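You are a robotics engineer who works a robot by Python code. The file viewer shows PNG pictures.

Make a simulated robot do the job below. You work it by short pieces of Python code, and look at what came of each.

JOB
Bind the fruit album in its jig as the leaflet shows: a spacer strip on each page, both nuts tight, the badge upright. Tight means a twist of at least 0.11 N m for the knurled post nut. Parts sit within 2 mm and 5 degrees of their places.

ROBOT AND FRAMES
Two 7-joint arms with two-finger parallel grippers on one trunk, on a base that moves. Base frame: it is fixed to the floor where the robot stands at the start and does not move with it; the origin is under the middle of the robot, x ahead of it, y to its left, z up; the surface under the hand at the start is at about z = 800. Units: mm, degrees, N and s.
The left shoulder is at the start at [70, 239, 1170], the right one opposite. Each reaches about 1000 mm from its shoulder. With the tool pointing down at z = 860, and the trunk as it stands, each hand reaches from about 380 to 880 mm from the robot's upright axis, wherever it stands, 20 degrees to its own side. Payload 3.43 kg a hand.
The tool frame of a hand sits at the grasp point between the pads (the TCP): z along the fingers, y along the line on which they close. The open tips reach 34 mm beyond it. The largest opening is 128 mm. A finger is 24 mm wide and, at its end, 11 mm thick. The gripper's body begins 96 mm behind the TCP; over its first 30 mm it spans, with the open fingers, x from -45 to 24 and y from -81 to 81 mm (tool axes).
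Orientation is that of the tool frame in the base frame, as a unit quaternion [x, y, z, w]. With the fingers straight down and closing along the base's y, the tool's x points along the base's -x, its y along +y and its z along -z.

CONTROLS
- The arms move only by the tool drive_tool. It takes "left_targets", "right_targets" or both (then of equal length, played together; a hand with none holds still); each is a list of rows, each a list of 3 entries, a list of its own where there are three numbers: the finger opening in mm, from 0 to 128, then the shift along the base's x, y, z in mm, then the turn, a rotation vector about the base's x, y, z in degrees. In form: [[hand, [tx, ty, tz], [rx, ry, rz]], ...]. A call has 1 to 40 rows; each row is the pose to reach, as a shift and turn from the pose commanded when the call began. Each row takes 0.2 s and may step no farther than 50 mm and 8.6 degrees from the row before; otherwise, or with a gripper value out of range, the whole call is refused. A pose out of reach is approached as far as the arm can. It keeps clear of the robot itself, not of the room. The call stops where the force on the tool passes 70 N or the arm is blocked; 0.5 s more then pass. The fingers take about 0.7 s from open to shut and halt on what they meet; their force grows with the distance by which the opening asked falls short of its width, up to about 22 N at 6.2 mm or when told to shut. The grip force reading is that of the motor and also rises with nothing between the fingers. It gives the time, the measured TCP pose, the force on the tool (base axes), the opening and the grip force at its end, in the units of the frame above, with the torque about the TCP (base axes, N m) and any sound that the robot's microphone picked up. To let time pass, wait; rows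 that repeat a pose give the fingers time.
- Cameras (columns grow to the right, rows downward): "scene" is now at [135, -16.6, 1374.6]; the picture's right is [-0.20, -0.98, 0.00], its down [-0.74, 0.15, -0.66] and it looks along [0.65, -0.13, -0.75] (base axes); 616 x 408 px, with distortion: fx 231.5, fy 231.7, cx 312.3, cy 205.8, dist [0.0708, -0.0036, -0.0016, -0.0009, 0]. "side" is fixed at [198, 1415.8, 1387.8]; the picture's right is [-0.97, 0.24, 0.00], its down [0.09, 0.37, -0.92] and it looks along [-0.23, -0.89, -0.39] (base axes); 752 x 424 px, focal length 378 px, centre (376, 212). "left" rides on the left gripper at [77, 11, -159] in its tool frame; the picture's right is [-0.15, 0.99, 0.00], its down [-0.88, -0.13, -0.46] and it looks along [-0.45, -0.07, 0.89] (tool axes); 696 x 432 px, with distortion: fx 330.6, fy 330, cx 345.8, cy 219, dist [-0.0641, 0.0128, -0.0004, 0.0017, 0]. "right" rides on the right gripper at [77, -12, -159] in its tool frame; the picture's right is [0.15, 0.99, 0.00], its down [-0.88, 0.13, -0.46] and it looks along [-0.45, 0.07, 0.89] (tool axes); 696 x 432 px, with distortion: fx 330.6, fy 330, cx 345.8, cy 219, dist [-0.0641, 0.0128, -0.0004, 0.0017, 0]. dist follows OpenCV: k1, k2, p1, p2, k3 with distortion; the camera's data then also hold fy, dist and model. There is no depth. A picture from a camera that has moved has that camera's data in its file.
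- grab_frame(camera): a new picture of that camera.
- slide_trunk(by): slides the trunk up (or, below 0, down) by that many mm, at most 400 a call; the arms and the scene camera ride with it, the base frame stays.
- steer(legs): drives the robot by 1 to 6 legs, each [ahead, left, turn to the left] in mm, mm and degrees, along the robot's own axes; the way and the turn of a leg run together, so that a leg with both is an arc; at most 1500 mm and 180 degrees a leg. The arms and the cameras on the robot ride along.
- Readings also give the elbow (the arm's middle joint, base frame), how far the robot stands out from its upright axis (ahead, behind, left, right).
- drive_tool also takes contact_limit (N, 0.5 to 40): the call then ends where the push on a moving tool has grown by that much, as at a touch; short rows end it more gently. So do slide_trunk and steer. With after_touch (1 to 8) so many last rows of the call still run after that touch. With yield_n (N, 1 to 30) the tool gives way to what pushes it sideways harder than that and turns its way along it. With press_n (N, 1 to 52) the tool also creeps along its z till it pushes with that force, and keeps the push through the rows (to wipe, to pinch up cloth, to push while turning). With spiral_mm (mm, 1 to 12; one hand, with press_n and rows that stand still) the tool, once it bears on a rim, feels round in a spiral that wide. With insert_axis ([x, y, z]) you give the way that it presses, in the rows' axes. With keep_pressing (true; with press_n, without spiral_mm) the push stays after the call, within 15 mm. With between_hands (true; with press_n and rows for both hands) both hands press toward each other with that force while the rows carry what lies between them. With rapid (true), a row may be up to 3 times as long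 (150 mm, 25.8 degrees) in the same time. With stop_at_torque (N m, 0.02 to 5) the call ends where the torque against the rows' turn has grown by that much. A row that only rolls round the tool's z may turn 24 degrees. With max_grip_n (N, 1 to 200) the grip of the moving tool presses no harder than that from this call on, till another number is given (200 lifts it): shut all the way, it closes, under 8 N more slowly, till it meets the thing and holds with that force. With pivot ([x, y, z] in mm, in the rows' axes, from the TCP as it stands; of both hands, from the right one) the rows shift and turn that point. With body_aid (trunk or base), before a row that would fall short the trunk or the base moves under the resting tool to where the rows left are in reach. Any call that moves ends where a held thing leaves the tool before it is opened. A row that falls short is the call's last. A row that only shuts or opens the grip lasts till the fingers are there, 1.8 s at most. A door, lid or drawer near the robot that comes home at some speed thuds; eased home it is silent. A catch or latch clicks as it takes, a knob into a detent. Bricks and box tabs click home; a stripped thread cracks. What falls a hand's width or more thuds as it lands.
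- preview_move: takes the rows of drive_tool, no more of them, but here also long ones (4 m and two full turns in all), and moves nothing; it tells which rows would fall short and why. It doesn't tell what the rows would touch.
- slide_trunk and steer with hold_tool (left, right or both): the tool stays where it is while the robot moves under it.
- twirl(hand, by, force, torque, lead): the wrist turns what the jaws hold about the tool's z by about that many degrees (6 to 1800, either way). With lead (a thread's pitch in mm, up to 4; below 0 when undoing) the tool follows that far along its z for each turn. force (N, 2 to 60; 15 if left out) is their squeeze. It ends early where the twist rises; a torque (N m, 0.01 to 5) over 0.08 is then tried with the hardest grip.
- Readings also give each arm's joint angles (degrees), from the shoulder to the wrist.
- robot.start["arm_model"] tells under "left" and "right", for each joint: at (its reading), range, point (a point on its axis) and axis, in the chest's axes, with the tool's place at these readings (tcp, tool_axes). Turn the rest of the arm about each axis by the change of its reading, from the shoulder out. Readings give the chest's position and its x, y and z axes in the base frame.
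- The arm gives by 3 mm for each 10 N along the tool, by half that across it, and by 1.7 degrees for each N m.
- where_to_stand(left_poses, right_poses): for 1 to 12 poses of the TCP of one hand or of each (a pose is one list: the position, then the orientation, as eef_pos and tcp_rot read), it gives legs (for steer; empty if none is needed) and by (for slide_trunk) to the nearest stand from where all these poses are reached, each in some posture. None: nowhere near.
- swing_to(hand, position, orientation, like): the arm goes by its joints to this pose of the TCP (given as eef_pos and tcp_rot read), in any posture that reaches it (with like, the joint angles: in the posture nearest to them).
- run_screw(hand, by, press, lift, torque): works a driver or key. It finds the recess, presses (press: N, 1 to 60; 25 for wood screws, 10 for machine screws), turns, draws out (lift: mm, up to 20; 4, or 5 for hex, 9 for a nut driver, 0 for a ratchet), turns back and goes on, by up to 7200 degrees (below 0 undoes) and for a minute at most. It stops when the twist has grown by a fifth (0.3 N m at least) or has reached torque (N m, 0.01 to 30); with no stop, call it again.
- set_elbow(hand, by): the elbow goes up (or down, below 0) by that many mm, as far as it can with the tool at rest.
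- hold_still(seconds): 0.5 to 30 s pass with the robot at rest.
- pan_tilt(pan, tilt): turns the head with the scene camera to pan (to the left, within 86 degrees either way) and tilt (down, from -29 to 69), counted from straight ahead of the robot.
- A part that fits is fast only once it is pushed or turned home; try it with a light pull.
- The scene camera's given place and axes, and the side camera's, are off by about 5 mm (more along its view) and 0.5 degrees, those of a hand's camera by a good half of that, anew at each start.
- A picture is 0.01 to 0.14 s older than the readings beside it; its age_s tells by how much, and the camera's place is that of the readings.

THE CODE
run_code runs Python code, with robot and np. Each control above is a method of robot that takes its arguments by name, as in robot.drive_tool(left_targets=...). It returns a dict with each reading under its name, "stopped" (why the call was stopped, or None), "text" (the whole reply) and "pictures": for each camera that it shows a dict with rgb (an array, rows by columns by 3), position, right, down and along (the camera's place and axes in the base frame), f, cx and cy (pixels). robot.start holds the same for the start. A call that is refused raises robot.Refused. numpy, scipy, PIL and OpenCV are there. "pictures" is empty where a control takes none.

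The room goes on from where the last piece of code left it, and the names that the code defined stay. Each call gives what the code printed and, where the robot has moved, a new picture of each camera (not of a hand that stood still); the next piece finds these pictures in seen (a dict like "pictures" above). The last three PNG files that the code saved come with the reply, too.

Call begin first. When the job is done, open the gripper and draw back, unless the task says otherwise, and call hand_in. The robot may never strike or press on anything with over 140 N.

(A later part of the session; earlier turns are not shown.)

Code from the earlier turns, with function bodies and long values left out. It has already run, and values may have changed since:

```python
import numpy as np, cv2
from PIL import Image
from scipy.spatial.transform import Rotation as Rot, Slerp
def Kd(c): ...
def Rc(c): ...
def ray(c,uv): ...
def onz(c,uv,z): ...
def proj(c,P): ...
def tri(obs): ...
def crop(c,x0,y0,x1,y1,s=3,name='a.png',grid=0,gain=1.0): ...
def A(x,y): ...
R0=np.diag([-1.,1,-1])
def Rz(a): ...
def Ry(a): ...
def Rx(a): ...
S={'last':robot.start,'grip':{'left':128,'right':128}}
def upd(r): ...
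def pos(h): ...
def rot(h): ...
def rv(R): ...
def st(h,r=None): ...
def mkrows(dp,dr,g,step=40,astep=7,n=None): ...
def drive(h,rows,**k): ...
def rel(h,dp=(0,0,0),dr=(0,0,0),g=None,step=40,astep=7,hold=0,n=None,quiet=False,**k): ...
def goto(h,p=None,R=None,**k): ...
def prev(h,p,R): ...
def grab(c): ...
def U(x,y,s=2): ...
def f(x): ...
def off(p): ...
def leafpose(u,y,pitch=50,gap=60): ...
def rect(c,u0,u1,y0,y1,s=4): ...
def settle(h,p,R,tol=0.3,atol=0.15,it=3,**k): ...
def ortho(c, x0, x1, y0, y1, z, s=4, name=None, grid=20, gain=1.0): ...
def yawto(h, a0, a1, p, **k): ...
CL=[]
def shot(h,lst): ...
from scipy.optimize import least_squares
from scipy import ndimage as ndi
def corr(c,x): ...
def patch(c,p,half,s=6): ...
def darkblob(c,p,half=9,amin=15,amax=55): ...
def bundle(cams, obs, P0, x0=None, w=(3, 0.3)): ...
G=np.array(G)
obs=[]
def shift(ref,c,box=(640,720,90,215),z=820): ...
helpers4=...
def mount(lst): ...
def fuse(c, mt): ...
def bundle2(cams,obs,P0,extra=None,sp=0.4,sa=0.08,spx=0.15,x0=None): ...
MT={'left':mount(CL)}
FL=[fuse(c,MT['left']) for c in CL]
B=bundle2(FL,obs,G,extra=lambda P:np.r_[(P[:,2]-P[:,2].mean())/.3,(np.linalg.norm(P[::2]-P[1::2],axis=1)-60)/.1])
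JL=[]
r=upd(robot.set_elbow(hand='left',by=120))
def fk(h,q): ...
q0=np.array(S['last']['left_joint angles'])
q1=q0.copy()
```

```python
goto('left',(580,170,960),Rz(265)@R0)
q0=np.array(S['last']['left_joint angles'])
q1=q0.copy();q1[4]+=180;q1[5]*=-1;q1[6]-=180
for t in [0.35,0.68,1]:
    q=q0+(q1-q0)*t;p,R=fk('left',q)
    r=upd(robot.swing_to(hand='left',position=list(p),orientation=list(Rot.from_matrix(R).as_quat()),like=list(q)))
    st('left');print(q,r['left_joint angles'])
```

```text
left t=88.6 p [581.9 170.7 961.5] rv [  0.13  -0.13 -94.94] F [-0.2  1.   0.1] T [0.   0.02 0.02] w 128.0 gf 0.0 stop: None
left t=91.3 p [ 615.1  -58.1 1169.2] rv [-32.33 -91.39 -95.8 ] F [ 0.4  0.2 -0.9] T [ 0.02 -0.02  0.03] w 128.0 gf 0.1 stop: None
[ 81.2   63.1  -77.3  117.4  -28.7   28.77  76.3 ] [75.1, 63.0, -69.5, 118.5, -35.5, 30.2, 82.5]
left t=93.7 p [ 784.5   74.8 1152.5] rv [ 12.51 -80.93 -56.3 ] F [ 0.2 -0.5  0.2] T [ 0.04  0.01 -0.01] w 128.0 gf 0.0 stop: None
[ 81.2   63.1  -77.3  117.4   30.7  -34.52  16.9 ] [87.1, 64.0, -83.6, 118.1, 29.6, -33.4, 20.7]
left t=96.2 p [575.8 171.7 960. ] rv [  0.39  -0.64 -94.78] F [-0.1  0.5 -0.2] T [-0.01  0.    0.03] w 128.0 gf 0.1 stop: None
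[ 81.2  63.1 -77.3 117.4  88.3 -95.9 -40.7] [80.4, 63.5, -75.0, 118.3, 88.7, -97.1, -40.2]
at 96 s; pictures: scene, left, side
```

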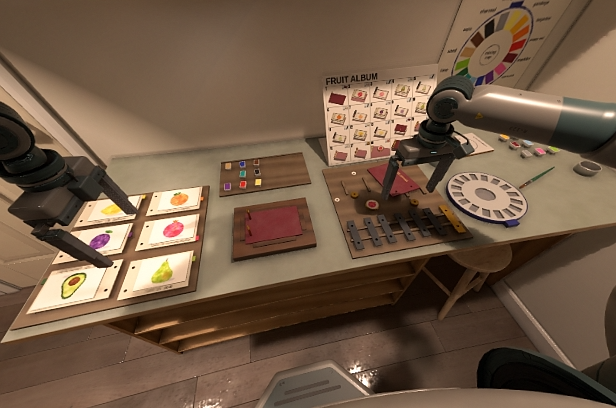

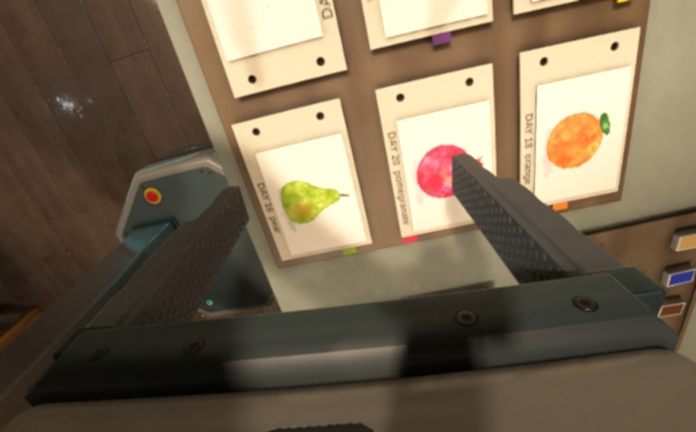

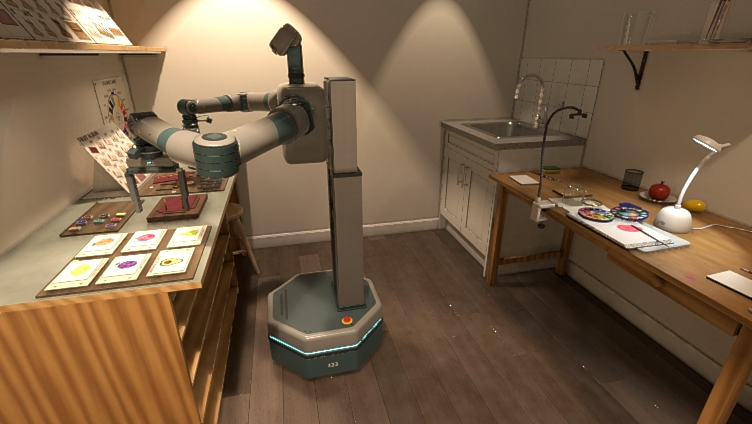

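```python
XC={'left':B['x']}; PG=B['P']
def cam(h,lst=None):
    c=shot(h,[] if lst is None else lst); return corr(fuse(c,MT[h]),XC[h])
RP=Rz(270)@R0
CL2=[]
for p in [(660,140,900),(700,200,930)]:
    goto('left',p,RP,hold=2); c=cam('left',CL2)
    print(np.array([darkblob(c,g)-g for g in PG if darkblob(c,g) is not None])[:,:2].T)
goto('left',(617,-40,930),RP,hold=2);shot('left',JL)
for p in [(617,-155,915),(590,-110,915),(650,-140,915)]:
    goto('left',p,RP,hold=2);print(S['last']['left_joint angles']);shot('left',JL)
JC=[corr(fuse(c,MT['left']),XC['left']) for c in JL]
for uv0,uv2 in [((292.5,148.6),(313.6,238.3)),((389,134),(401.5,227.3))]:
    print(tri([(JC[0],uv0),(JC[2],uv2)]))
```

```text
left t=97.5 p [662.1 136.9 898.5] rv [ -0.     0.76 -90.16] F [ 0.8 -0.1 -0.2] T [-0.01 -0.03  0.04] w 128.0 gf 0.0 stop: None
[[-0.02 -0.04 -0.21 -0.22 -0.12 -0.15 -0.17 -0.21]
 [-0.6  -0.43 -0.46 -0.37 -0.22 -0.31 -0.33 -0.26]]
left t=98.7 p [699.3 202.  931.1] rv [ -0.25  -0.25 -90.  ] F [-0.3  0.  -1.4] T [-0.03 -0.04  0.03] w 128.0 gf 0.0 stop: None
[[-0.41 -0.4  -0.55 -0.58 -0.82 -0.79 -0.78 -0.73]
 [ 0.37  0.41  0.17  0.06 -0.09  0.03 -0.22 -0.14]]
left t=101.4 p [614.5 -40.4 932.4] rv [  0.25  -0.25 -90.  ] F [ 0.8 -0.1  0.5] T [ 0.    0.   -0.03] w 128.0 gf 0.1 stop: None
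left t=102.7 p [ 619.9 -155.5  914.1] rv [  0.13   0.13 -89.92] F [-0.2 -0.6  0.1] T [ 0.01  0.01 -0.02] w 128.0 gf 0.1 stop: None
[79.0, 20.2, -80.4, 103.5, 81.1, -98.0, -7.7]
left t=103.8 p [ 590.4 -109.1  916.5] rv [  0.     0.13 -89.92] F [ 0.1 -0.2 -0.2] T [-0.01  0.01  0.  ] w 128.0 gf 0.1 stop: None
[78.2, 27.1, -79.5, 112.5, 82.0, -98.6, -5.8]
left t=105.0 p [ 650.3 -137.8  915. ] rv [ -0.25  -0.13 -89.92] F [-0.8 -0.1  0. ] T [0.   0.02 0.  ] w 128.0 gf 0.1 stop: None
[79.1, 21.6, -79.6, 99.0, 80.8, -97.5, -13.6]
(array([586.56, -96.75, 876.07]), [array([ 0.1, -0. ]), array([-0.1,  0. ])])
(array([647.42, -96.2 , 877.44]), [array([ 0.3, -0. ]), array([-0.2,  0. ])])
at 105 s; pictures: scene, left, side
```

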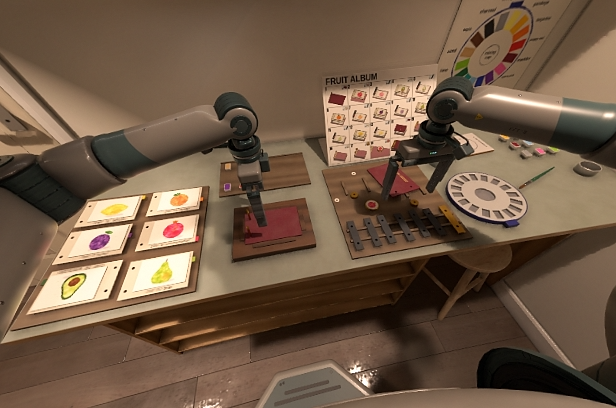

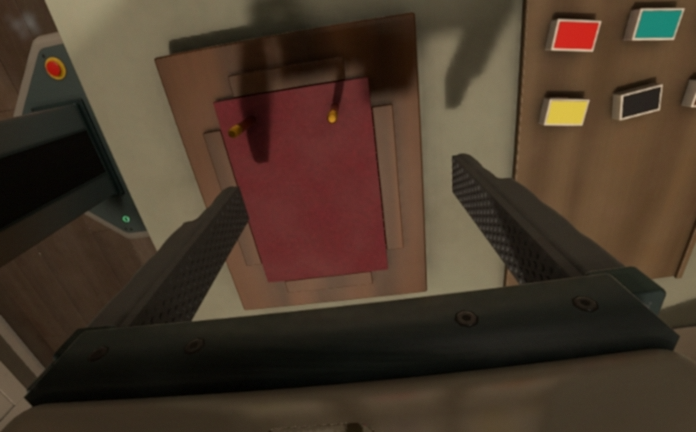

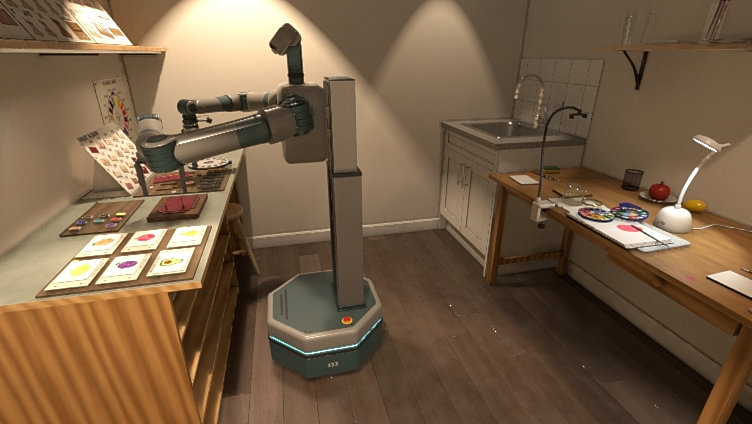

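```python
rel('left',(0,0,40))
helpers5=r'''
def samp(c,P,w=None):
    m=proj(c,P.reshape(-1,3)); im=c['rgb'].astype(np.float32)
    o=np.stack([ndi.map_coordinates(im[...,k],[m[:,1],m[:,0]],order=3,mode='nearest') for k in range(3)],-1)
    return o.reshape(P.shape[:-1]+(3,))
def circ(c,p,r,dr=1.2,w=None,sign=0,it=3,arc=None):
    # circle at height p[2]; edge = strongest colour step on each spoke
    p=np.array(p,float); th=np.linspace(0,2*np.pi,48,endpoint=False) if arc is None else np.radians(np.linspace(*arc,40))
    for k in range(it):
        rr=r+np.linspace(-dr,dr,49)
        P=np.stack([p[0]+np.cos(th)[:,None]*rr,p[1]+np.sin(th)[:,None]*rr,np.full((len(th),len(rr)),p[2])],-1)
        v=samp(c,P); g=ndi.gaussian_filter1d(np.gradient(v,axis=1),2,axis=1)
        g=np.linalg.norm(g,axis=2) if w is None else sign*(g@np.array(w,float))
        i=g.argmax(1); a=g.max(1); ok=(i>0)&(i<len(rr)-1)&(a>0)
        if ok.sum()<10: return None
        X=P[np.arange(len(th)),i,:2][ok]; W=np.minimum(a[ok]/np.median(a[ok]),1)
        s=least_squares(lambda v:np.r_[W*(np.linalg.norm(X-v[:2],axis=1)-v[2]),0.5*(v[2]-r)],[p[0],p[1],r],loss='soft_l1',f_scale=0.12)
        p[:2]=s.x[:2]
    return p,s.x[2],float(np.sqrt(np.mean(s.fun**2)))
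def edge(c,a,b,z,dr=2.5,n=25,w=None,sign=0):
    # straight edge near a-b at height z: returns a point, direction, scatter
    a=np.array(a,float)[:2];b=np.array(b,float)[:2];t=(b-a)/np.linalg.norm(b-a);nn=np.array([-t[1],t[0]])
    ss=np.linspace(0,1,n);rr=np.linspace(-dr,dr,81)
    Q=a+(b-a)*ss[:,None,None]+nn*rr[None,:,None]
    v=samp(c,np.concatenate([Q,np.full(Q.shape[:2]+(1,),z)],-1)); g=ndi.gaussian_filter1d(np.gradient(v,axis=1),2,axis=1)
    g=np.linalg.norm(g,axis=2) if w is None else sign*(g@np.array(w,float))
    o=rr[g.argmax(1)]
    s=least_squares(lambda v:v[0]+v[1]*(ss-.5)-o,[np.median(o),0],loss='cauchy',f_scale=.15)
    A=a+nn*(s.x[0]-s.x[1]/2);Bb=b+nn*(s.x[0]+s.x[1]/2)
    return (A+Bb)/2,(Bb-A)/np.linalg.norm(Bb-A),float(np.median(np.abs(s.fun)))
def isect(e1,e2):
    t=np.linalg.solve(np.array([e1[1],-e2[1]]).T,e2[0]-e1[0]);return e1[0]+t[0]*e1[1]
def tile(c,p,half=8,s=14,marks=(),gain=1.0):
    im,xx,yy,ok=patch(c,p,half,s); im=(255*(im/255.)**(1/gain)).astype(np.uint8)
    for q,r,col in marks:
        cv2.circle(im,(int(round(((p[1]-q[1]+half)*s-.5)*16)),int(round(((p[0]-q[0]+half)*s-.5)*16))),int(r*s*16),col,1,cv2.LINE_AA,4)
    return im
def save(im,name): Image.fromarray(im).save(name)
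'''
open('/workdir/h5.py','w').write(helpers5); exec(helpers5)
PT=np.array([[586.9,-96.5,877],[647,-96.5,877]])
rows=[[],[]]
for c in JC:
    for j in range(2):
        o=circ(c,PT[j],2.4,1.5,w=(.3,1,0),sign=-1);print(o,end=' | ')
        rows[j].append(tile(c,PT[j],7,12,[(o[0],o[1],(0,255,255))],1.3))
    print()
save(np.vstack([np.hstack(r) for r in rows]),'a.png')
```

```text
left t=105.8 p [ 649.7 -138.1  951.1] rv [ -0.25  -0.25 -89.92] F [-0.5  0.4 -0.3] T [0.04 0.   0.  ] w 128.0 gf 0.0 stop: None
(array([586.85, -96.93, 877.  ]), np.float64(2.2406055975731567), 0.03360533696704637) | (array([647.6 , -97.13, 877.  ]), np.float64(2.0357949683621435), 0.08976351148951586) | 
(array([588.56, -94.98, 877.  ]), np.float64(3.1905921910821946), 0.15186308474796983) | (array([648.63, -95.16, 877.  ]), np.float64(3.2181854418250104), 0.1588556288859179) | 
(array([587.14, -96.72, 877.  ]), np.float64(2.4176351901516617), 0.05250614974318629) | (array([647.91, -96.94, 877.  ]), np.float64(2.2069478508282545), 0.07380835938030549) | 
(array([586.79, -95.97, 877.  ]), np.float64(3.439262012410095), 0.20379492890686662) | (array([647.05, -95.14, 877.  ]), np.float64(3.368153990704503), 0.17414565417195546) | 
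(array([587.44, -94.63, 877.  ]), np.float64(3.133215412959782), 0.14966958079692175) | (array([647.33, -94.61, 877.  ]), np.float64(3.2524427210582), 0.17815545130446844) | 
(array([588.12, -96.71, 877.  ]), np.float64(2.3992830851384), 0.06387344068774817) | (array([648.7 , -96.91, 877.  ]), np.float64(2.24612851392769), 0.06450299164952115) | 
(array([586.49, -96.19, 877.  ]), np.float64(3.1183264607460237), 0.3207346920881413) | (array([648.92, -95.52, 877.  ]), np.float64(3.3945429286496056), 0.1785667874773532) | 
(array([587.95, -95.52, 877.  ]), np.float64(2.263957211863469), 0.04039653518444191) | (array([648.5 , -95.76, 877.  ]), np.float64(2.1034764541617883), 0.04777518025274604) | 
(array([587.11, -95.78, 877.  ]), np.float64(3.3948789878005248), 0.18528809995031276) | (array([647.97, -96.07, 877.  ]), np.float64(2.0633631572554765), 0.041625248484719275) |
at 106 s; pictures: scene, left, side, a.png
```

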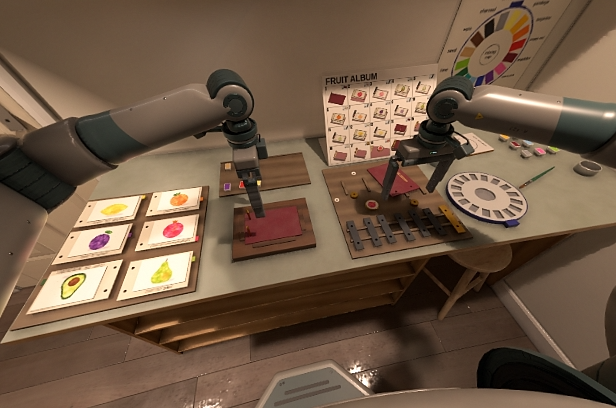

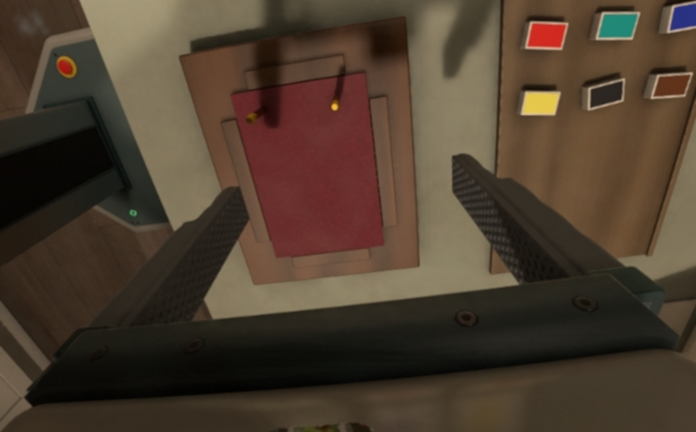

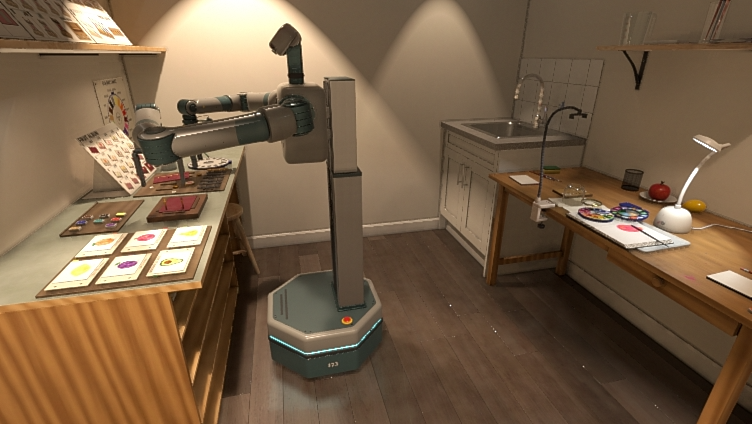

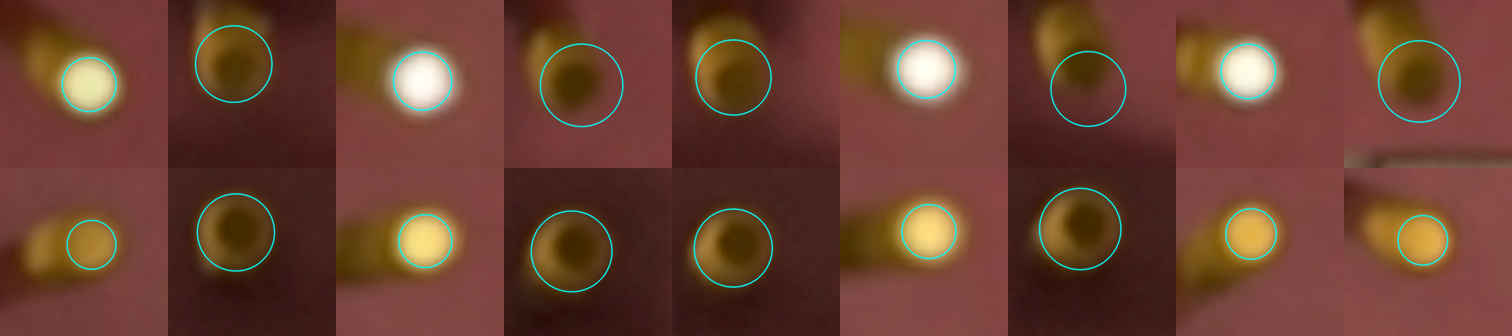

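```python
goto('left',(617,0,950),RP,quiet=True)
goto('left',(617,-10,900),Rx(-35)@RP,hold=2)
o1=cam('left');print(S['last']['left_joint angles'],o1['position'])
uv=proj(o1,PT);print(uv)
u=int(uv[:,0].mean());v=int(uv[:,1].mean())
save(np.ascontiguousarray(crop(o1,u-90,v-90,u+90,v+30,8,None,gain=1.3)[::-1,::-1]),'a.png')
goto('left',(617,0,950),RP,quiet=True)
goto('left',(617,100,950),RP,quiet=True)
goto('left',(640,250,880),Rx(-35)@RP,hold=2)
o2=cam('left');print(S['last']['left_joint angles'],o2['position'])
save(np.ascontiguousarray(crop(o2,100,0,600,260,3,None,gain=1.0)[::-1,::-1]),'b.png')
```

```text
left t=108.9 p [615.  -10.4 899.2] rv [-26.83 -26.83 -87.32] F [0.5 0.  0.5] T [-0.02  0.02 -0.01] w 128.0 gf 0.0 stop: None
[62.7, 52.5, -65.7, 110.9, 95.9, -69.9, -38.4] [628.66 141.73 989.44]
[[321.79 243.87]
 [396.62 234.3 ]]
left t=113.9 p [638.4 248.6 881.8] rv [-27.18 -27.44 -86.96] F [-0.9  0.6 -0.6] T [ 0.01  0.   -0.01] w 128.0 gf 0.0 stop: None
[60.5, 68.0, -65.4, 85.2, 113.8, -77.6, -79.5] [650.83 400.53 969.16]
at 114 s; pictures: scene, left, side, a.png, b.png
```

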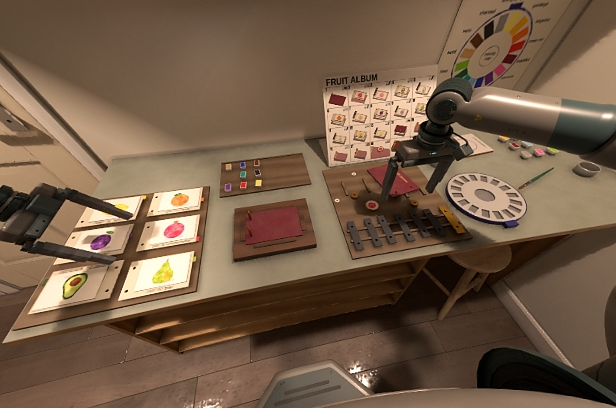

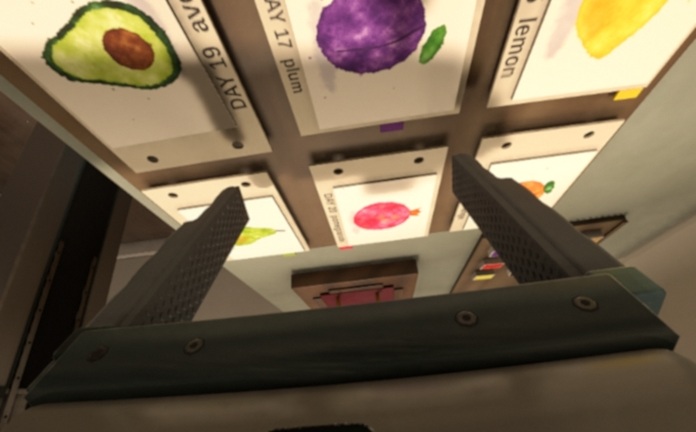

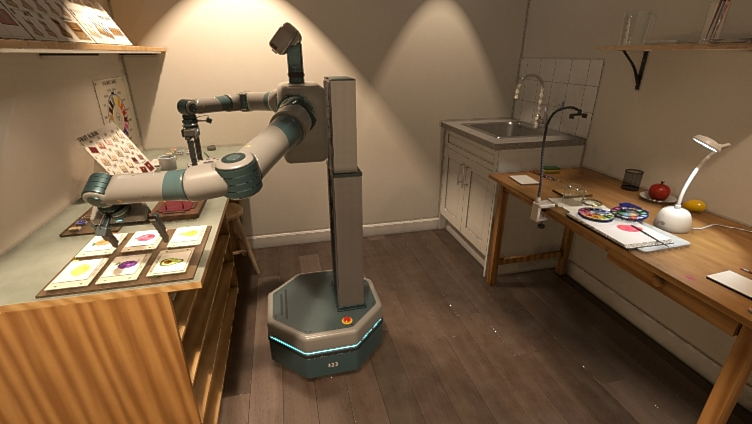

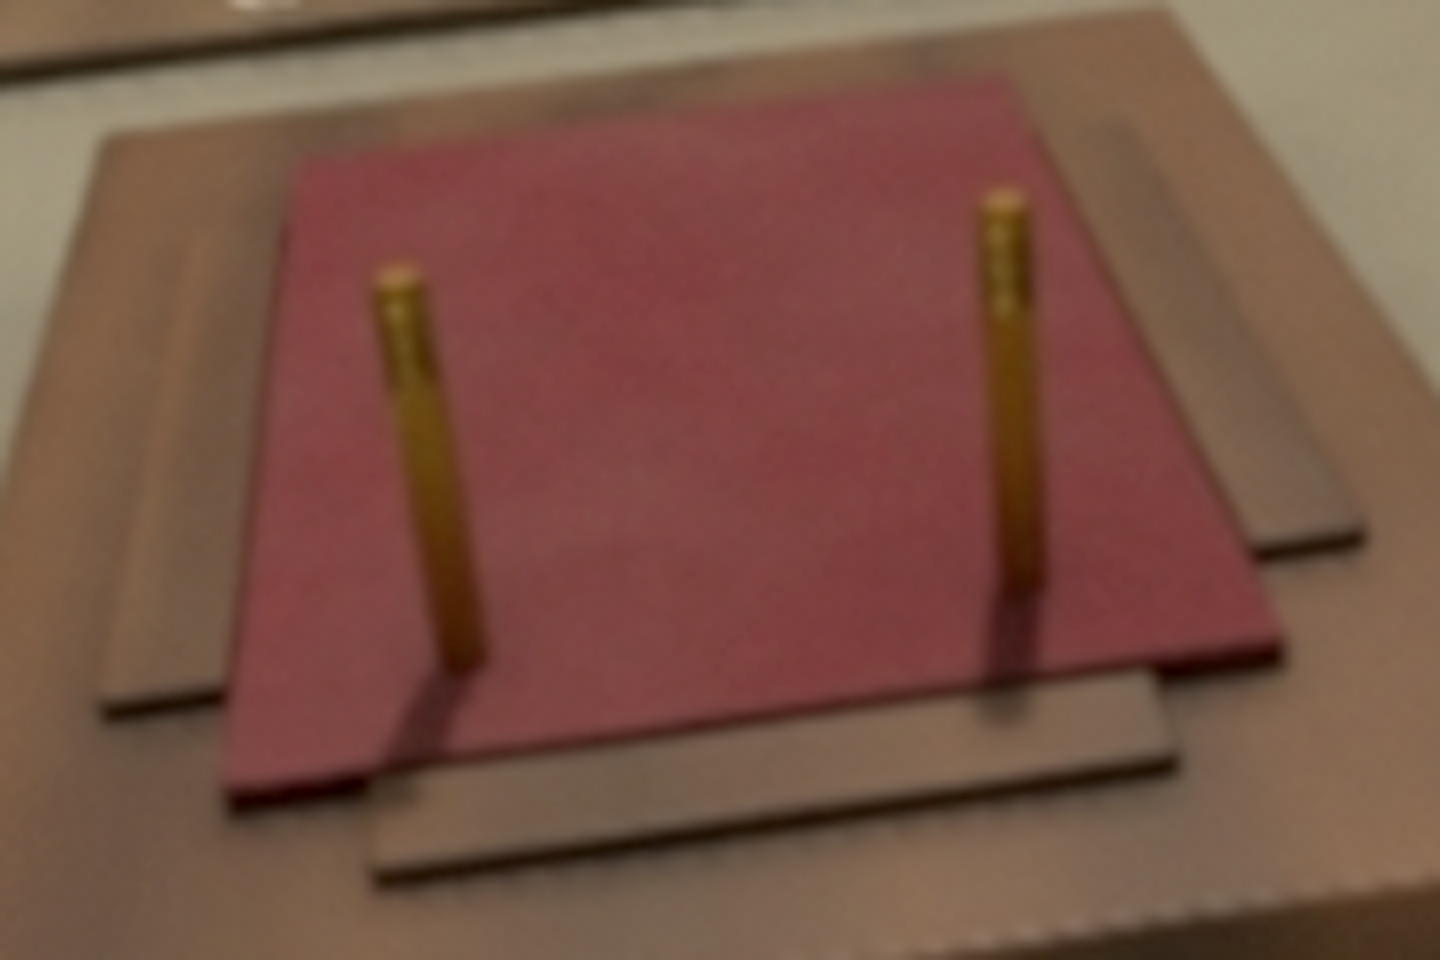

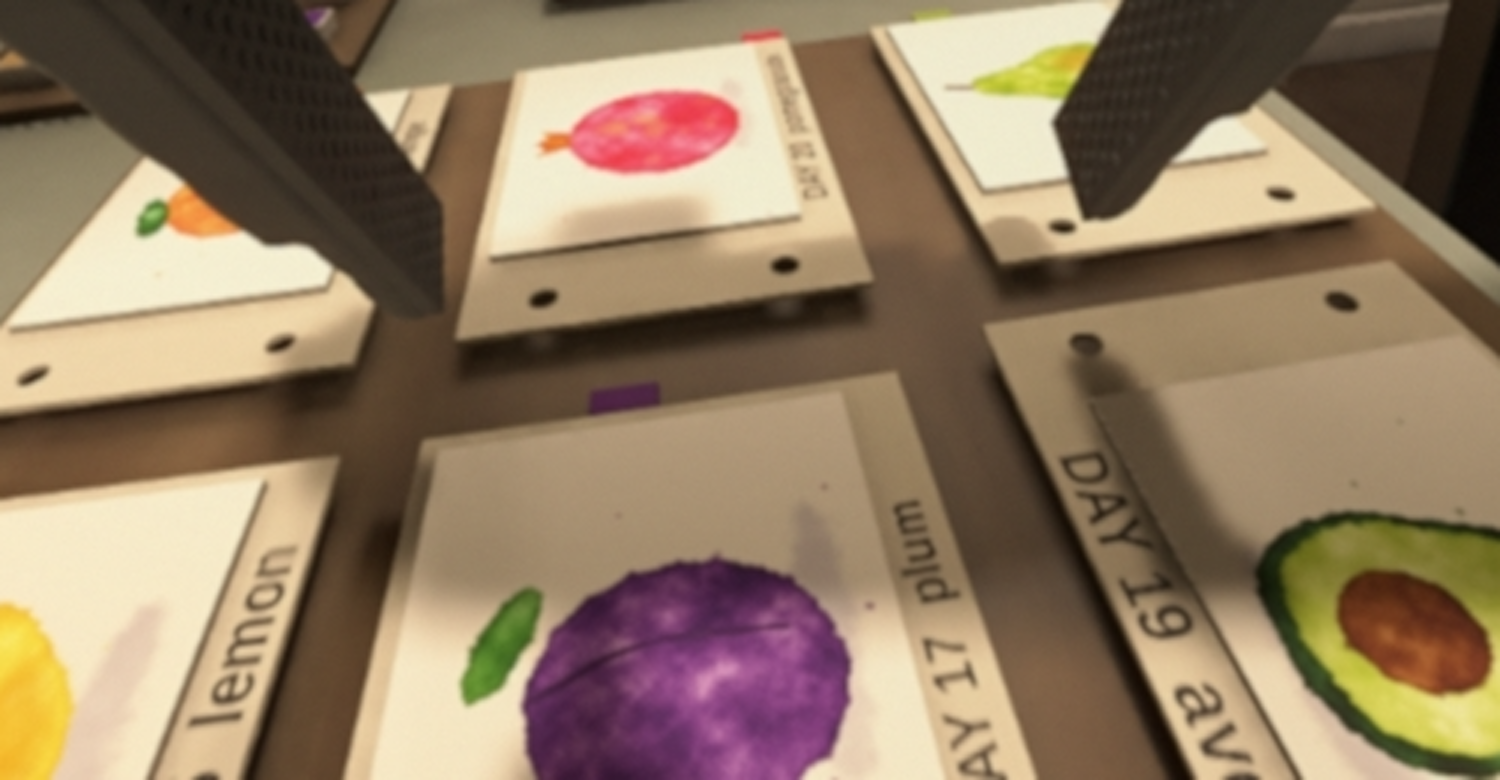

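```python
goto('left',(640,200,950),RP)
def cover_corners(c,C,dr=2.5):
    # C: 4 corners (xmin,ymax),(xmax,ymax),(xmax,ymin),(xmin,ymin); use only stretches free of the fences where possible
    E=[]
    for i in range(4):
        a,b=C[i],C[(i+1)%4]
        E.append(edge(c,a+(b-a)*.03,b-(b-a)*.03,C[0][2],dr,40,w=(1,-1.3,0),sign=-1 if False else 0) if False else edge(c,a+(b-a)*.03,b-(b-a)*.03,C[0][2],dr,40,w=(1,-1.4,0),sign=-1))
    return np.array([isect(E[i-1],E[i]) for i in range(4)]),[round(e[2],2) for e in E]
# first guess from two views
print(tri([(JC[0],(265,115.5)),(JC[2],(285.5,194.5))]),tri([(JC[0],(414.3,93.3)),(JC[2],(422.8,176.3))]))
print(tri([(JC[0],(208.5,73.5)),(JC[2],(233,158))]))
ortho(JC[4],530,720,-290,-40,829,5,'a.png',10);
```

```text
left t=115.5 p [639.8 200.6 947.3] rv [ -0.13   0.   -89.68] F [-0.6  0.   0.3] T [-0.03 -0.01  0.03] w 128.0 gf 0.0 stop: None
(array([561.65, -80.51, 827.36]), [array([ 0.4, -0.1]), array([-0.4,  0.1])]) (array([672.75, -81.23, 827.39]), [array([ 0.1, -0. ]), array([-0.1,  0. ])])
(array([526.91, -45.11, 823.93]), [array([ 0.2, -0. ]), array([-0.2,  0. ])])
at 116 s; pictures: scene, left, side, a.png
```

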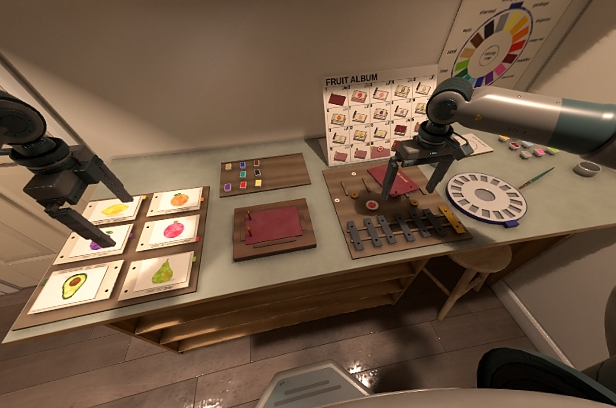

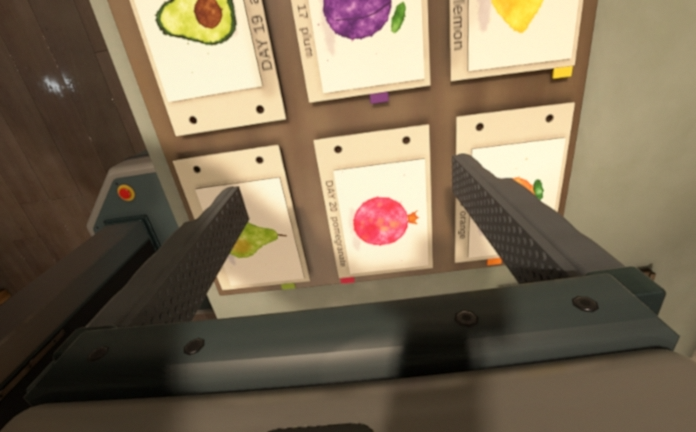

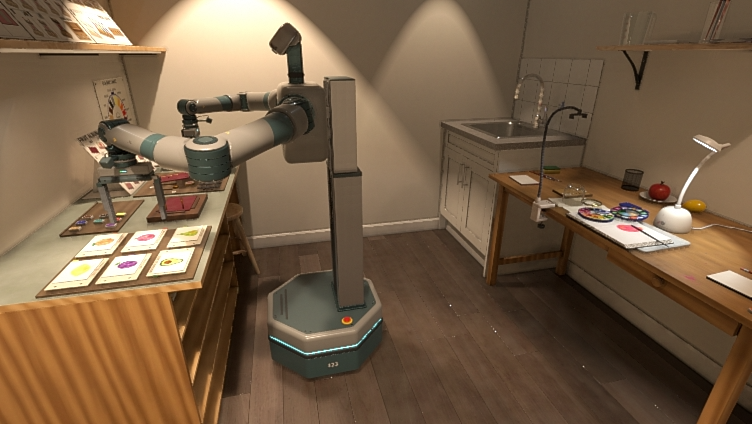

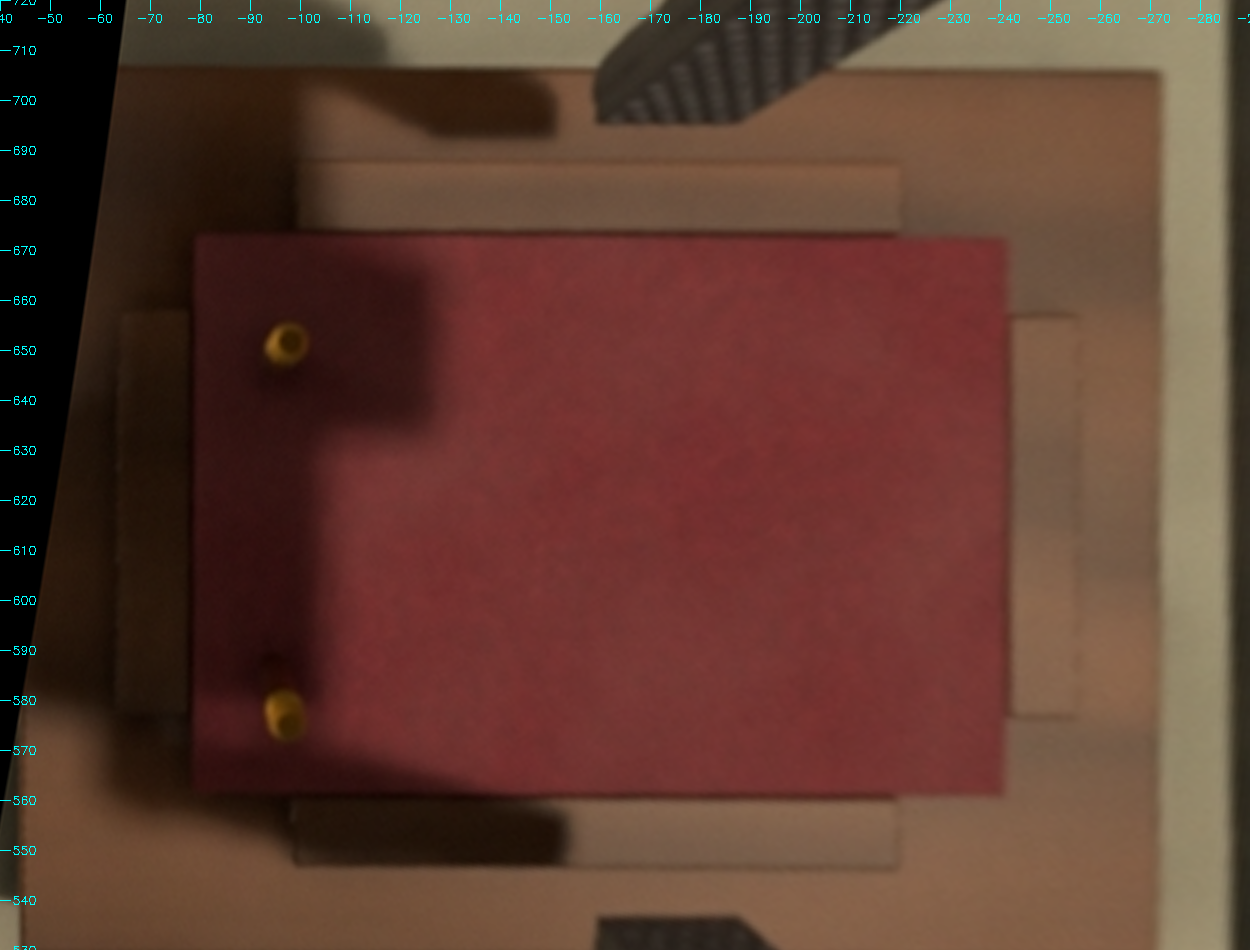

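```python
def redimg(c):
    d=dict(c); a=c['rgb'].astype(np.float32)+6; r=(a[...,0]+a[...,2]-2*a[...,1])/a.sum(2)*400
    d['rgb']=np.repeat(r[...,None],3,2); return d
def corner(c,C,i,l=17,dr=2.2):
    a,b,d=C[i],C[(i+1)%4],C[i-1]; t1=(b-a)/np.linalg.norm(b-a);t0=(a-d)/np.linalg.norm(a-d)
    e1=edge(c,a+t1*2.5,a+t1*l,a[2],dr,15,w=(1,0,0),sign=1);e0=edge(c,a-t0*l,a-t0*2.5,a[2],dr,15,w=(1,0,0),sign=1)
    return np.r_[isect((e0[0],t0[:2]),(e1[0],t1[:2])),a[2]]
C0=np.array([[561.6,-79.8,828],[561.2,-241,828],[672.4,-241.5,828],[672.8,-80.2,828]])
JA=JL+[None]
ob=[];tl=[]
raw=[fuse(c,MT['left']) for c in JL]
for i,c in enumerate(JC):
    rc=redimg(c);row=[]
    for k in range(4):
        uv=proj(c,C0[k]); q=corner(rc,C0,k)
        vis=uv[1]<272
        if vis: ob.append((i,k,proj(c,q)))
        row.append(tile(c,C0[k],7,10,[(q,.5,(0,255,255) if vis else (255,0,0))],1.3))
    for j in range(2):
        im,_,_,_=patch(c,PT[j]+[.6,.5,0],1);bright=im[...,1].mean()>105
        o=circ(c,PT[j]+[.6,.5,0],2.1 if bright else 1.7,1.1,w=(.5,1,0),sign=-1 if bright else 1,it=4)
        row.append(tile(c,PT[j],7,10,[(o[0],o[1],(0,255,255))],1.3))
        if bright or j==1: ob.append((i,4+j,proj(c,o[0])))
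    tl.append(np.vstack(row))
save(np.hstack(tl),'a.png')
```

```text
at 116 s; pictures: a.png
```

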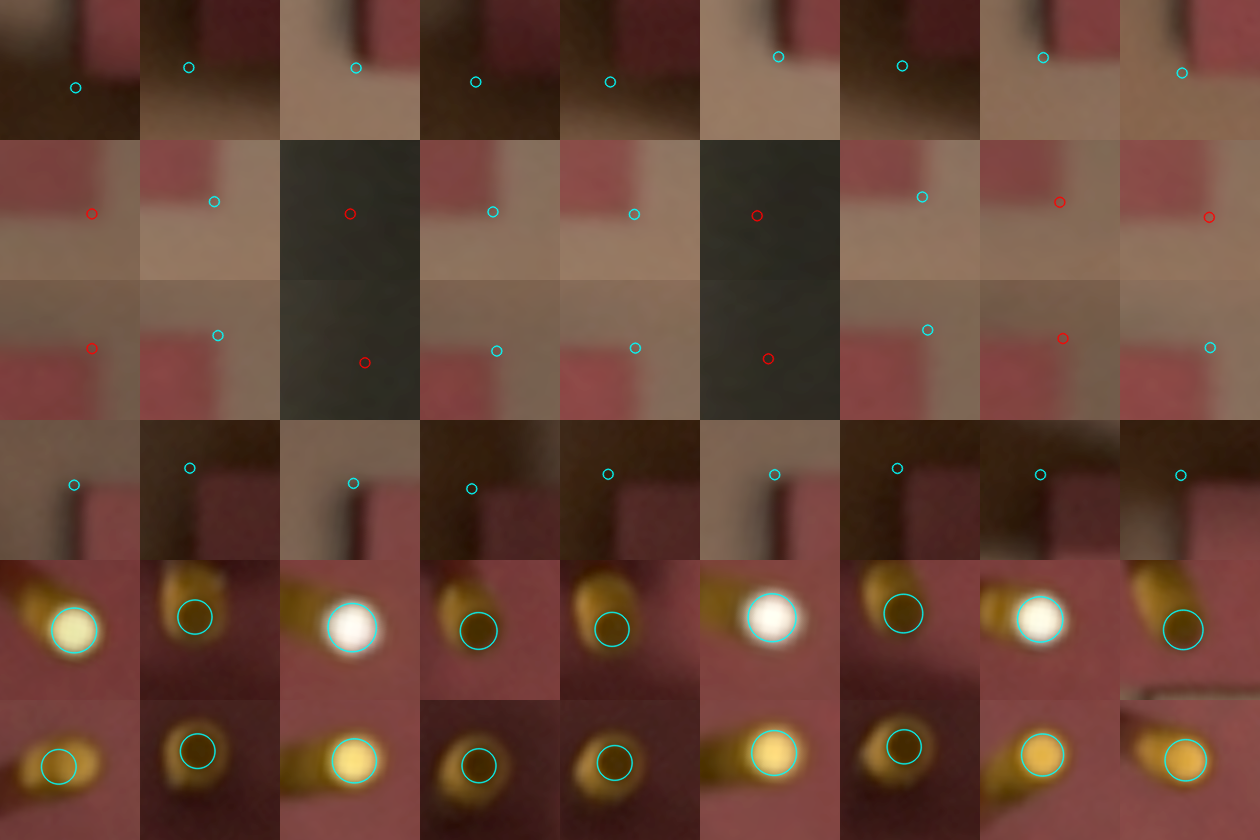

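```python
cams=[fuse(c,MT['left']) for c in CL+CL2]+[o2]; o2raw=None
def uncorr(c,x):
    M=Rc(c)@Rot.from_rotvec(x[3:6],degrees=True).as_matrix().T; d=dict(c); d['position']=c['position']-M@x[:3]; d['right'],d['down'],d['along']=M.T; return d
cams[-1]=uncorr(o2,XC['left'])
obs=[]
for i,c in enumerate(cams):
    cc=corr(c,XC['left'])
    for j,g in enumerate(PG):
        b=darkblob(cc,g)
        if b is not None and (i<len(cams)-1 or j in (2,3,8,9)): obs.append((i,j,proj(cc,b)))
n0=len(cams);cams+=raw
for i,c in enumerate(JC):
    for j in range(2):
        im,_,_,_=patch(c,PT[j]+[.6,.5,0],1);bright=im[...,1].mean()>105 or i==0
        o=circ(c,PT[j]+[.6,.5,0],2.1 if bright else 1.7,1.1,w=(.5,1,0),sign=-1 if bright else 1,it=4)
        obs.append((n0+i,12+j,proj(c,o[0])))
B=bundle2(cams,obs,np.r_[PG,PT],extra=lambda P:np.r_[(P[:12,2]-P[:12,2].mean())/.3,(P[12,2]-P[13,2])/.1,(np.linalg.norm(P[::2]-P[1::2],axis=1)-60)/.1],x0=XC['left'])
print(B['x'],B['sx'],B['res'].std(0));print(B['N'][12:]);print(B['P']);print(B['sP'][-2:])
XC['left']=B['x'];PG=B['P'][:12];PT=B['P'][12:]
for c in (CL[1],CL[10]):
    cc=corr(fuse(c,MT['left']),XC['left']);print([circ(cc,PG[j],3.3,1.5,w=(1,1,1),sign=1)[1] for j in (2,3)])
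goto('left',(617,-30,950),RP,g=0,quiet=True)
goto('left',(617,-190,950),RP,quiet=True)
goto('left',(617,-190,875),RP)
for k in range(3):
    r=rel('left',(0,0,-20 if k==0 else -8),step=1.5,contact_limit=2)
    r=upd(robot.hold_still(seconds=.6));st('left')
    if k==0: tc=cam('left')
    rel('left',(0,0,5),quiet=True)
```

```text
[ 1.64  0.77  3.64  0.03 -0.34 -0.04] [0.2  0.52 0.87 0.05 0.07 0.12] [0.06 0.07]
[[ 0.07 -0.22 -0.09  0.03 -0.01 -0.06]
 [ 0.26  0.04  0.17 -0.01  0.01  0.1 ]
 [ 0.23 -0.28  0.37  0.03  0.05  0.05]
 [ 0.32 -0.75 -0.23  0.1   0.04  0.  ]
 [-0.47  0.23  0.03 -0.03 -0.04 -0.05]
 [ 0.26 -0.09  0.03  0.01  0.04 -0.01]
 [ 0.53  0.08 -0.12 -0.    0.04  0.08]
 [ 0.4   0.41  0.11 -0.05  0.06 -0.01]
 [-0.22  0.03 -0.09 -0.01 -0.04  0.  ]
 [-0.81 -0.13  0.02  0.02 -0.11  0.01]
 [-0.    0.31 -0.16 -0.04  0.01 -0.01]
 [-0.14 -0.24  0.44  0.02  0.01 -0.01]]
[[816.4  202.48 817.57]
 [756.44 202.77 817.61]
 [693.07 199.75 817.62]
 [633.1  200.04 817.54]
 [752.74 382.37 817.68]
 [812.73 382.15 817.59]
 [696.08 381.45 817.58]
 [636.09 381.7  817.66]
 [513.53 244.06 817.67]
 [573.52 243.63 817.67]
 [501.76 200.9  817.69]
 [561.75 200.71 817.65]
 [588.12 -95.2  876.48]
 [648.1  -95.46 876.47]]
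[[0.25 0.26 1.04]
 [0.24 0.26 1.04]]
[np.float64(3.1372251044132287), np.float64(3.2441365841698357)]
[np.float64(3.228544221698143), np.float64(3.1728200787448264)]
left t=120.4 p [ 618.4 -190.8  873.6] rv [ -0.13   0.25 -90.32] F [-0.2 -1.   1. ] T [-0.03 -0.07  0.02] w 0.2 gf 15.6 stop: None
left t=122.7 p [ 617.2 -192.   863.7] rv [ -0.25   0.13 -90.32] F [-0.8 -0.5  0. ] T [-0.02  0.02 -0.05] w 0.2 gf 15.5 stop: stopped in row 9 (left hand): the force on the tool changed by as much as was asked; the commanded pose now lies on the row's line, as far along as the tool got
left t=123.3 p [ 617.5 -191.5  863.7] rv [ -0.25   0.13 -90.32] F [ 0.1 -0.3  1.2] T [-0.07  0.02 -0.02] w 0.2 gf 15.6 stop: None
left t=125.9 p [ 617.4 -191.5  863.7] rv [ -0.25   0.13 -90.32] F [ 0.7 -0.5  0.5] T [-0.01 -0.02 -0.02] w 0.2 gf 15.0 stop: stopped in row 6 (left hand): the force on the tool changed by as much as was asked; the commanded pose now lies on the row's line, as far along as the tool got
left t=126.5 p [ 617.5 -191.3  863.7] rv [ -0.25   0.13 -90.32] F [-0.7 -0.2  0.5] T [-0.03  0.01  0.01] w 0.2 gf 15.5 stop: None
left t=128.9 p [ 617.9 -191.2  865.1] rv [ -0.25   0.13 -90.32] F [ 0.7 -0.1  0.8] T [-0.01 -0.01  0.03] w 0.2 gf 15.2 stop: stopped in row 6 (left hand): the force on the tool changed by as much as was asked; the commanded pose now lies on the row's line, as far along as the tool got
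left t=129.5 p [ 615.4 -192.8  864.8] rv [ -0.13   0.25 -90.32] F [-0.3  0.6  0.1] T [0.02 0.02 0.02] w 0.2 gf 15.2 stop: None
at 130 s; pictures: scene, left, side
```

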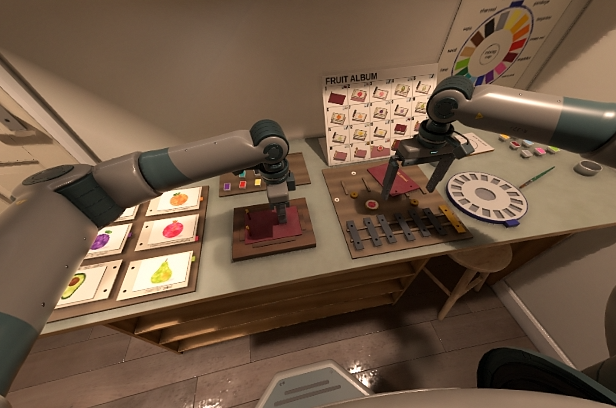

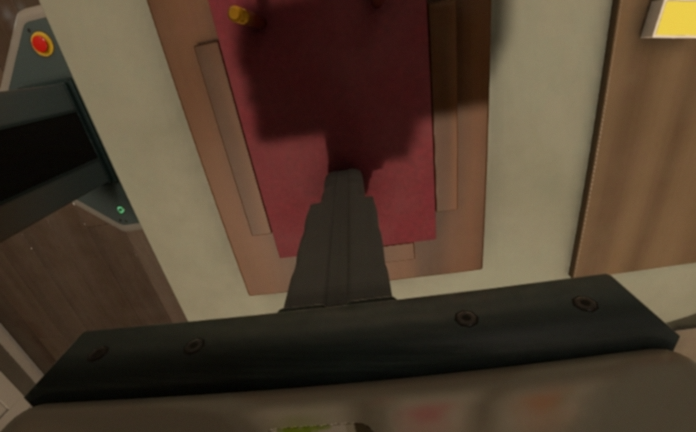

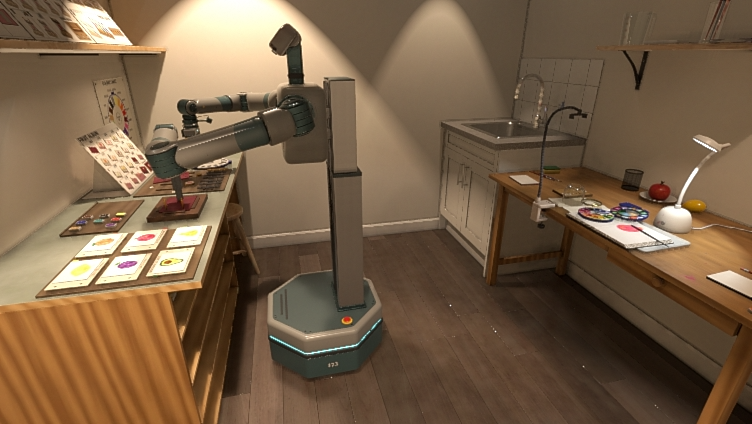

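```python
def touch(h,depth=20,n=3,lim=2):
    zs=[]
    for k in range(n):
        r=rel(h,(0,0,-depth if k==0 else -7),step=1.5,contact_limit=lim,quiet=True)
        zs.append(pos(h)[2] if r['stopped'] else np.nan)
        rel(h,(0,0,4),quiet=True)
    print('touch',h,pos(h)[:2],zs,np.mean(zs)-34);return np.mean(zs)
rel('left',(0,0,60),quiet=True)
goto('left',(648,-95.4,925),RP)
touch('left',25)
rel('left',(0,0,30),quiet=True)
goto('left',(597,130,940),RP,quiet=True)
goto('left',(596,130,870),RP)
c=cam('left')
print([darkblob(c,g)-g for g in PG if darkblob(c,g) is not None])
```

```text
left t=132.2 p [647.2 -95.5 925.4] rv [  0.13  -0.13 -89.84] F [-0.7  0.5  0.1] T [-0.01 -0.02 -0.02] w 0.2 gf 15.5 stop: None
touch left [647.4 -96.1] [np.float64(910.2), np.float64(909.5), np.float64(909.5)] 875.7333333333332
left t=144.8 p [593.3 129.8 871.3] rv [ -0.13  -0.   -90.24] F [-0.5  0.3 -0.4] T [-0.01  0.01 -0.02] w 0.2 gf 15.4 stop: None
[array([-0.92, -0.08,  0.  ]), array([-0.76, -0.12,  0.  ]), array([-0.41, -0.5 ,  0.  ]), array([-0.47, -0.27,  0.  ])]
at 145 s; pictures: scene, left, side
```

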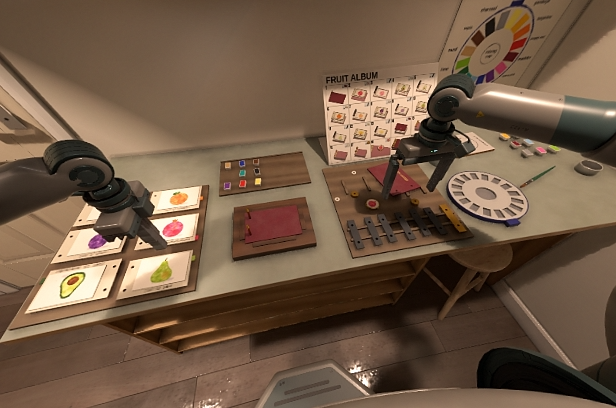

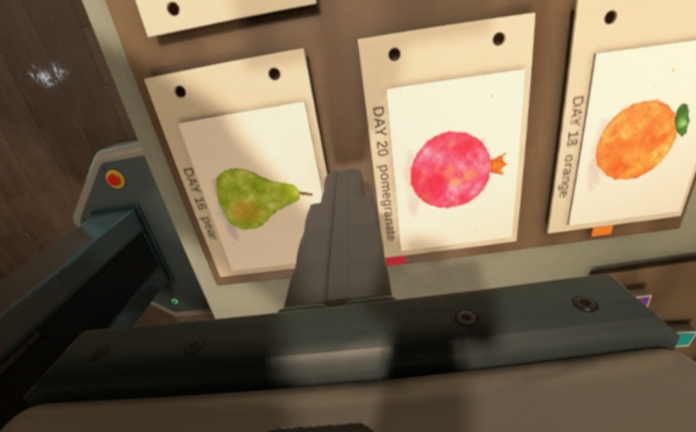

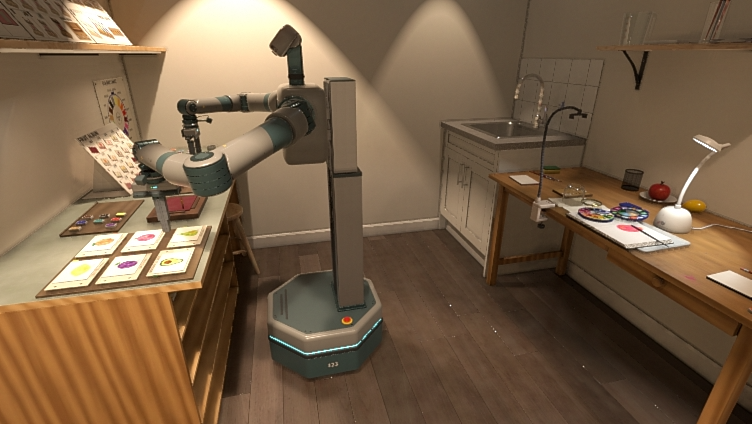

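```python
def yawof(R): return np.degrees(np.arctan2(-R[1,0],-R[0,0]))
def holes(c,g2,r=3.2):
    out=[]
    for g in g2:
        b=darkblob(c,g,7,15,60)
        o=circ(c,g if b is None else b,r,1.3,w=(1,1,1),sign=1); out.append(o[0])
    return np.array(out)
def gpose(H,lever,yaw0,z):
    # H: two hole centres; returns TCP pose with the holes at tool x=+lever
    m=H.mean(0); t=(H[1]-H[0])[:2]; t/=np.linalg.norm(t)
    Rn=Rz(yaw0)@R0
    if t@Rn[:2,1]<0: t=-t
    y=np.r_[t,0]; zz=np.array([0,0,-1.]); x=np.cross(y,zz)
    R=np.c_[x,y,zz]; p=m-lever*x; p[2]=z
    return p,R
def tcp(c,h):
    # TCP pose that follows from a corrected picture
    u=uncorr(c,XC[h]); t,R=MT[h]; Rt=Rc(u)@R.T; return u['position']-Rt@t,Rt
def vmove(h,c,p,R,**k):
    p0,Rt=tcp(c,h); return rel(h,np.array(p)-p0,rv(R@Rt.T),**k)
LEV=50
Hh=PG[2:4]
p,R=gpose(Hh,LEV,270,868)
rel('left',(0,0,10),quiet=True)
goto('left',p+[0,0,10],R,g=112,hold=3)
for k in range(2):
    c=cam('left');H=holes(c,Hh);p,R=gpose(H,LEV,270,861);print(H,tcp(c,'left')[0]-p)
    vmove('left',c,p,R,hold=1)
c=cam('left');H=holes(c,Hh);p,R=gpose(H,LEV,270,846);print(H,tcp(c,'left')[0]-p)
```

```text
left t=146.6 p [664.3 151.1 875.5] rv [ -0.13   0.38 -90.32] F [ 0.  -0.6 -0.2] T [-0.01 -0.01 -0.01] w 112.0 gf 0.0 stop: None
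[[692.78 199.74 817.62]
 [632.88 200.06 817.54]] [ 3.08  1.52 14.75]
left t=147.4 p [664.5 149.1 861.9] rv [  0.13  -0.   -90.16] F [-1.1 -0.4  0.2] T [0.   0.   0.01] w 112.0 gf 0.1 stop: None
[[693.86 200.09 817.62]
 [633.74 200.31 817.54]] [ 1.06 -0.23  0.83]
left t=147.9 p [661.8 148.3 861.6] rv [  0.25  -0.13 -90.16] F [-0.2 -0.4 -0.6] T [ 0.01  0.   -0.03] w 112.0 gf 0.0 stop: None
[[693.38 199.11 817.62]
 [633.45 199.33 817.54]] [-1.02  0.06 15.3 ]
at 148 s; pictures: scene, left, side
```

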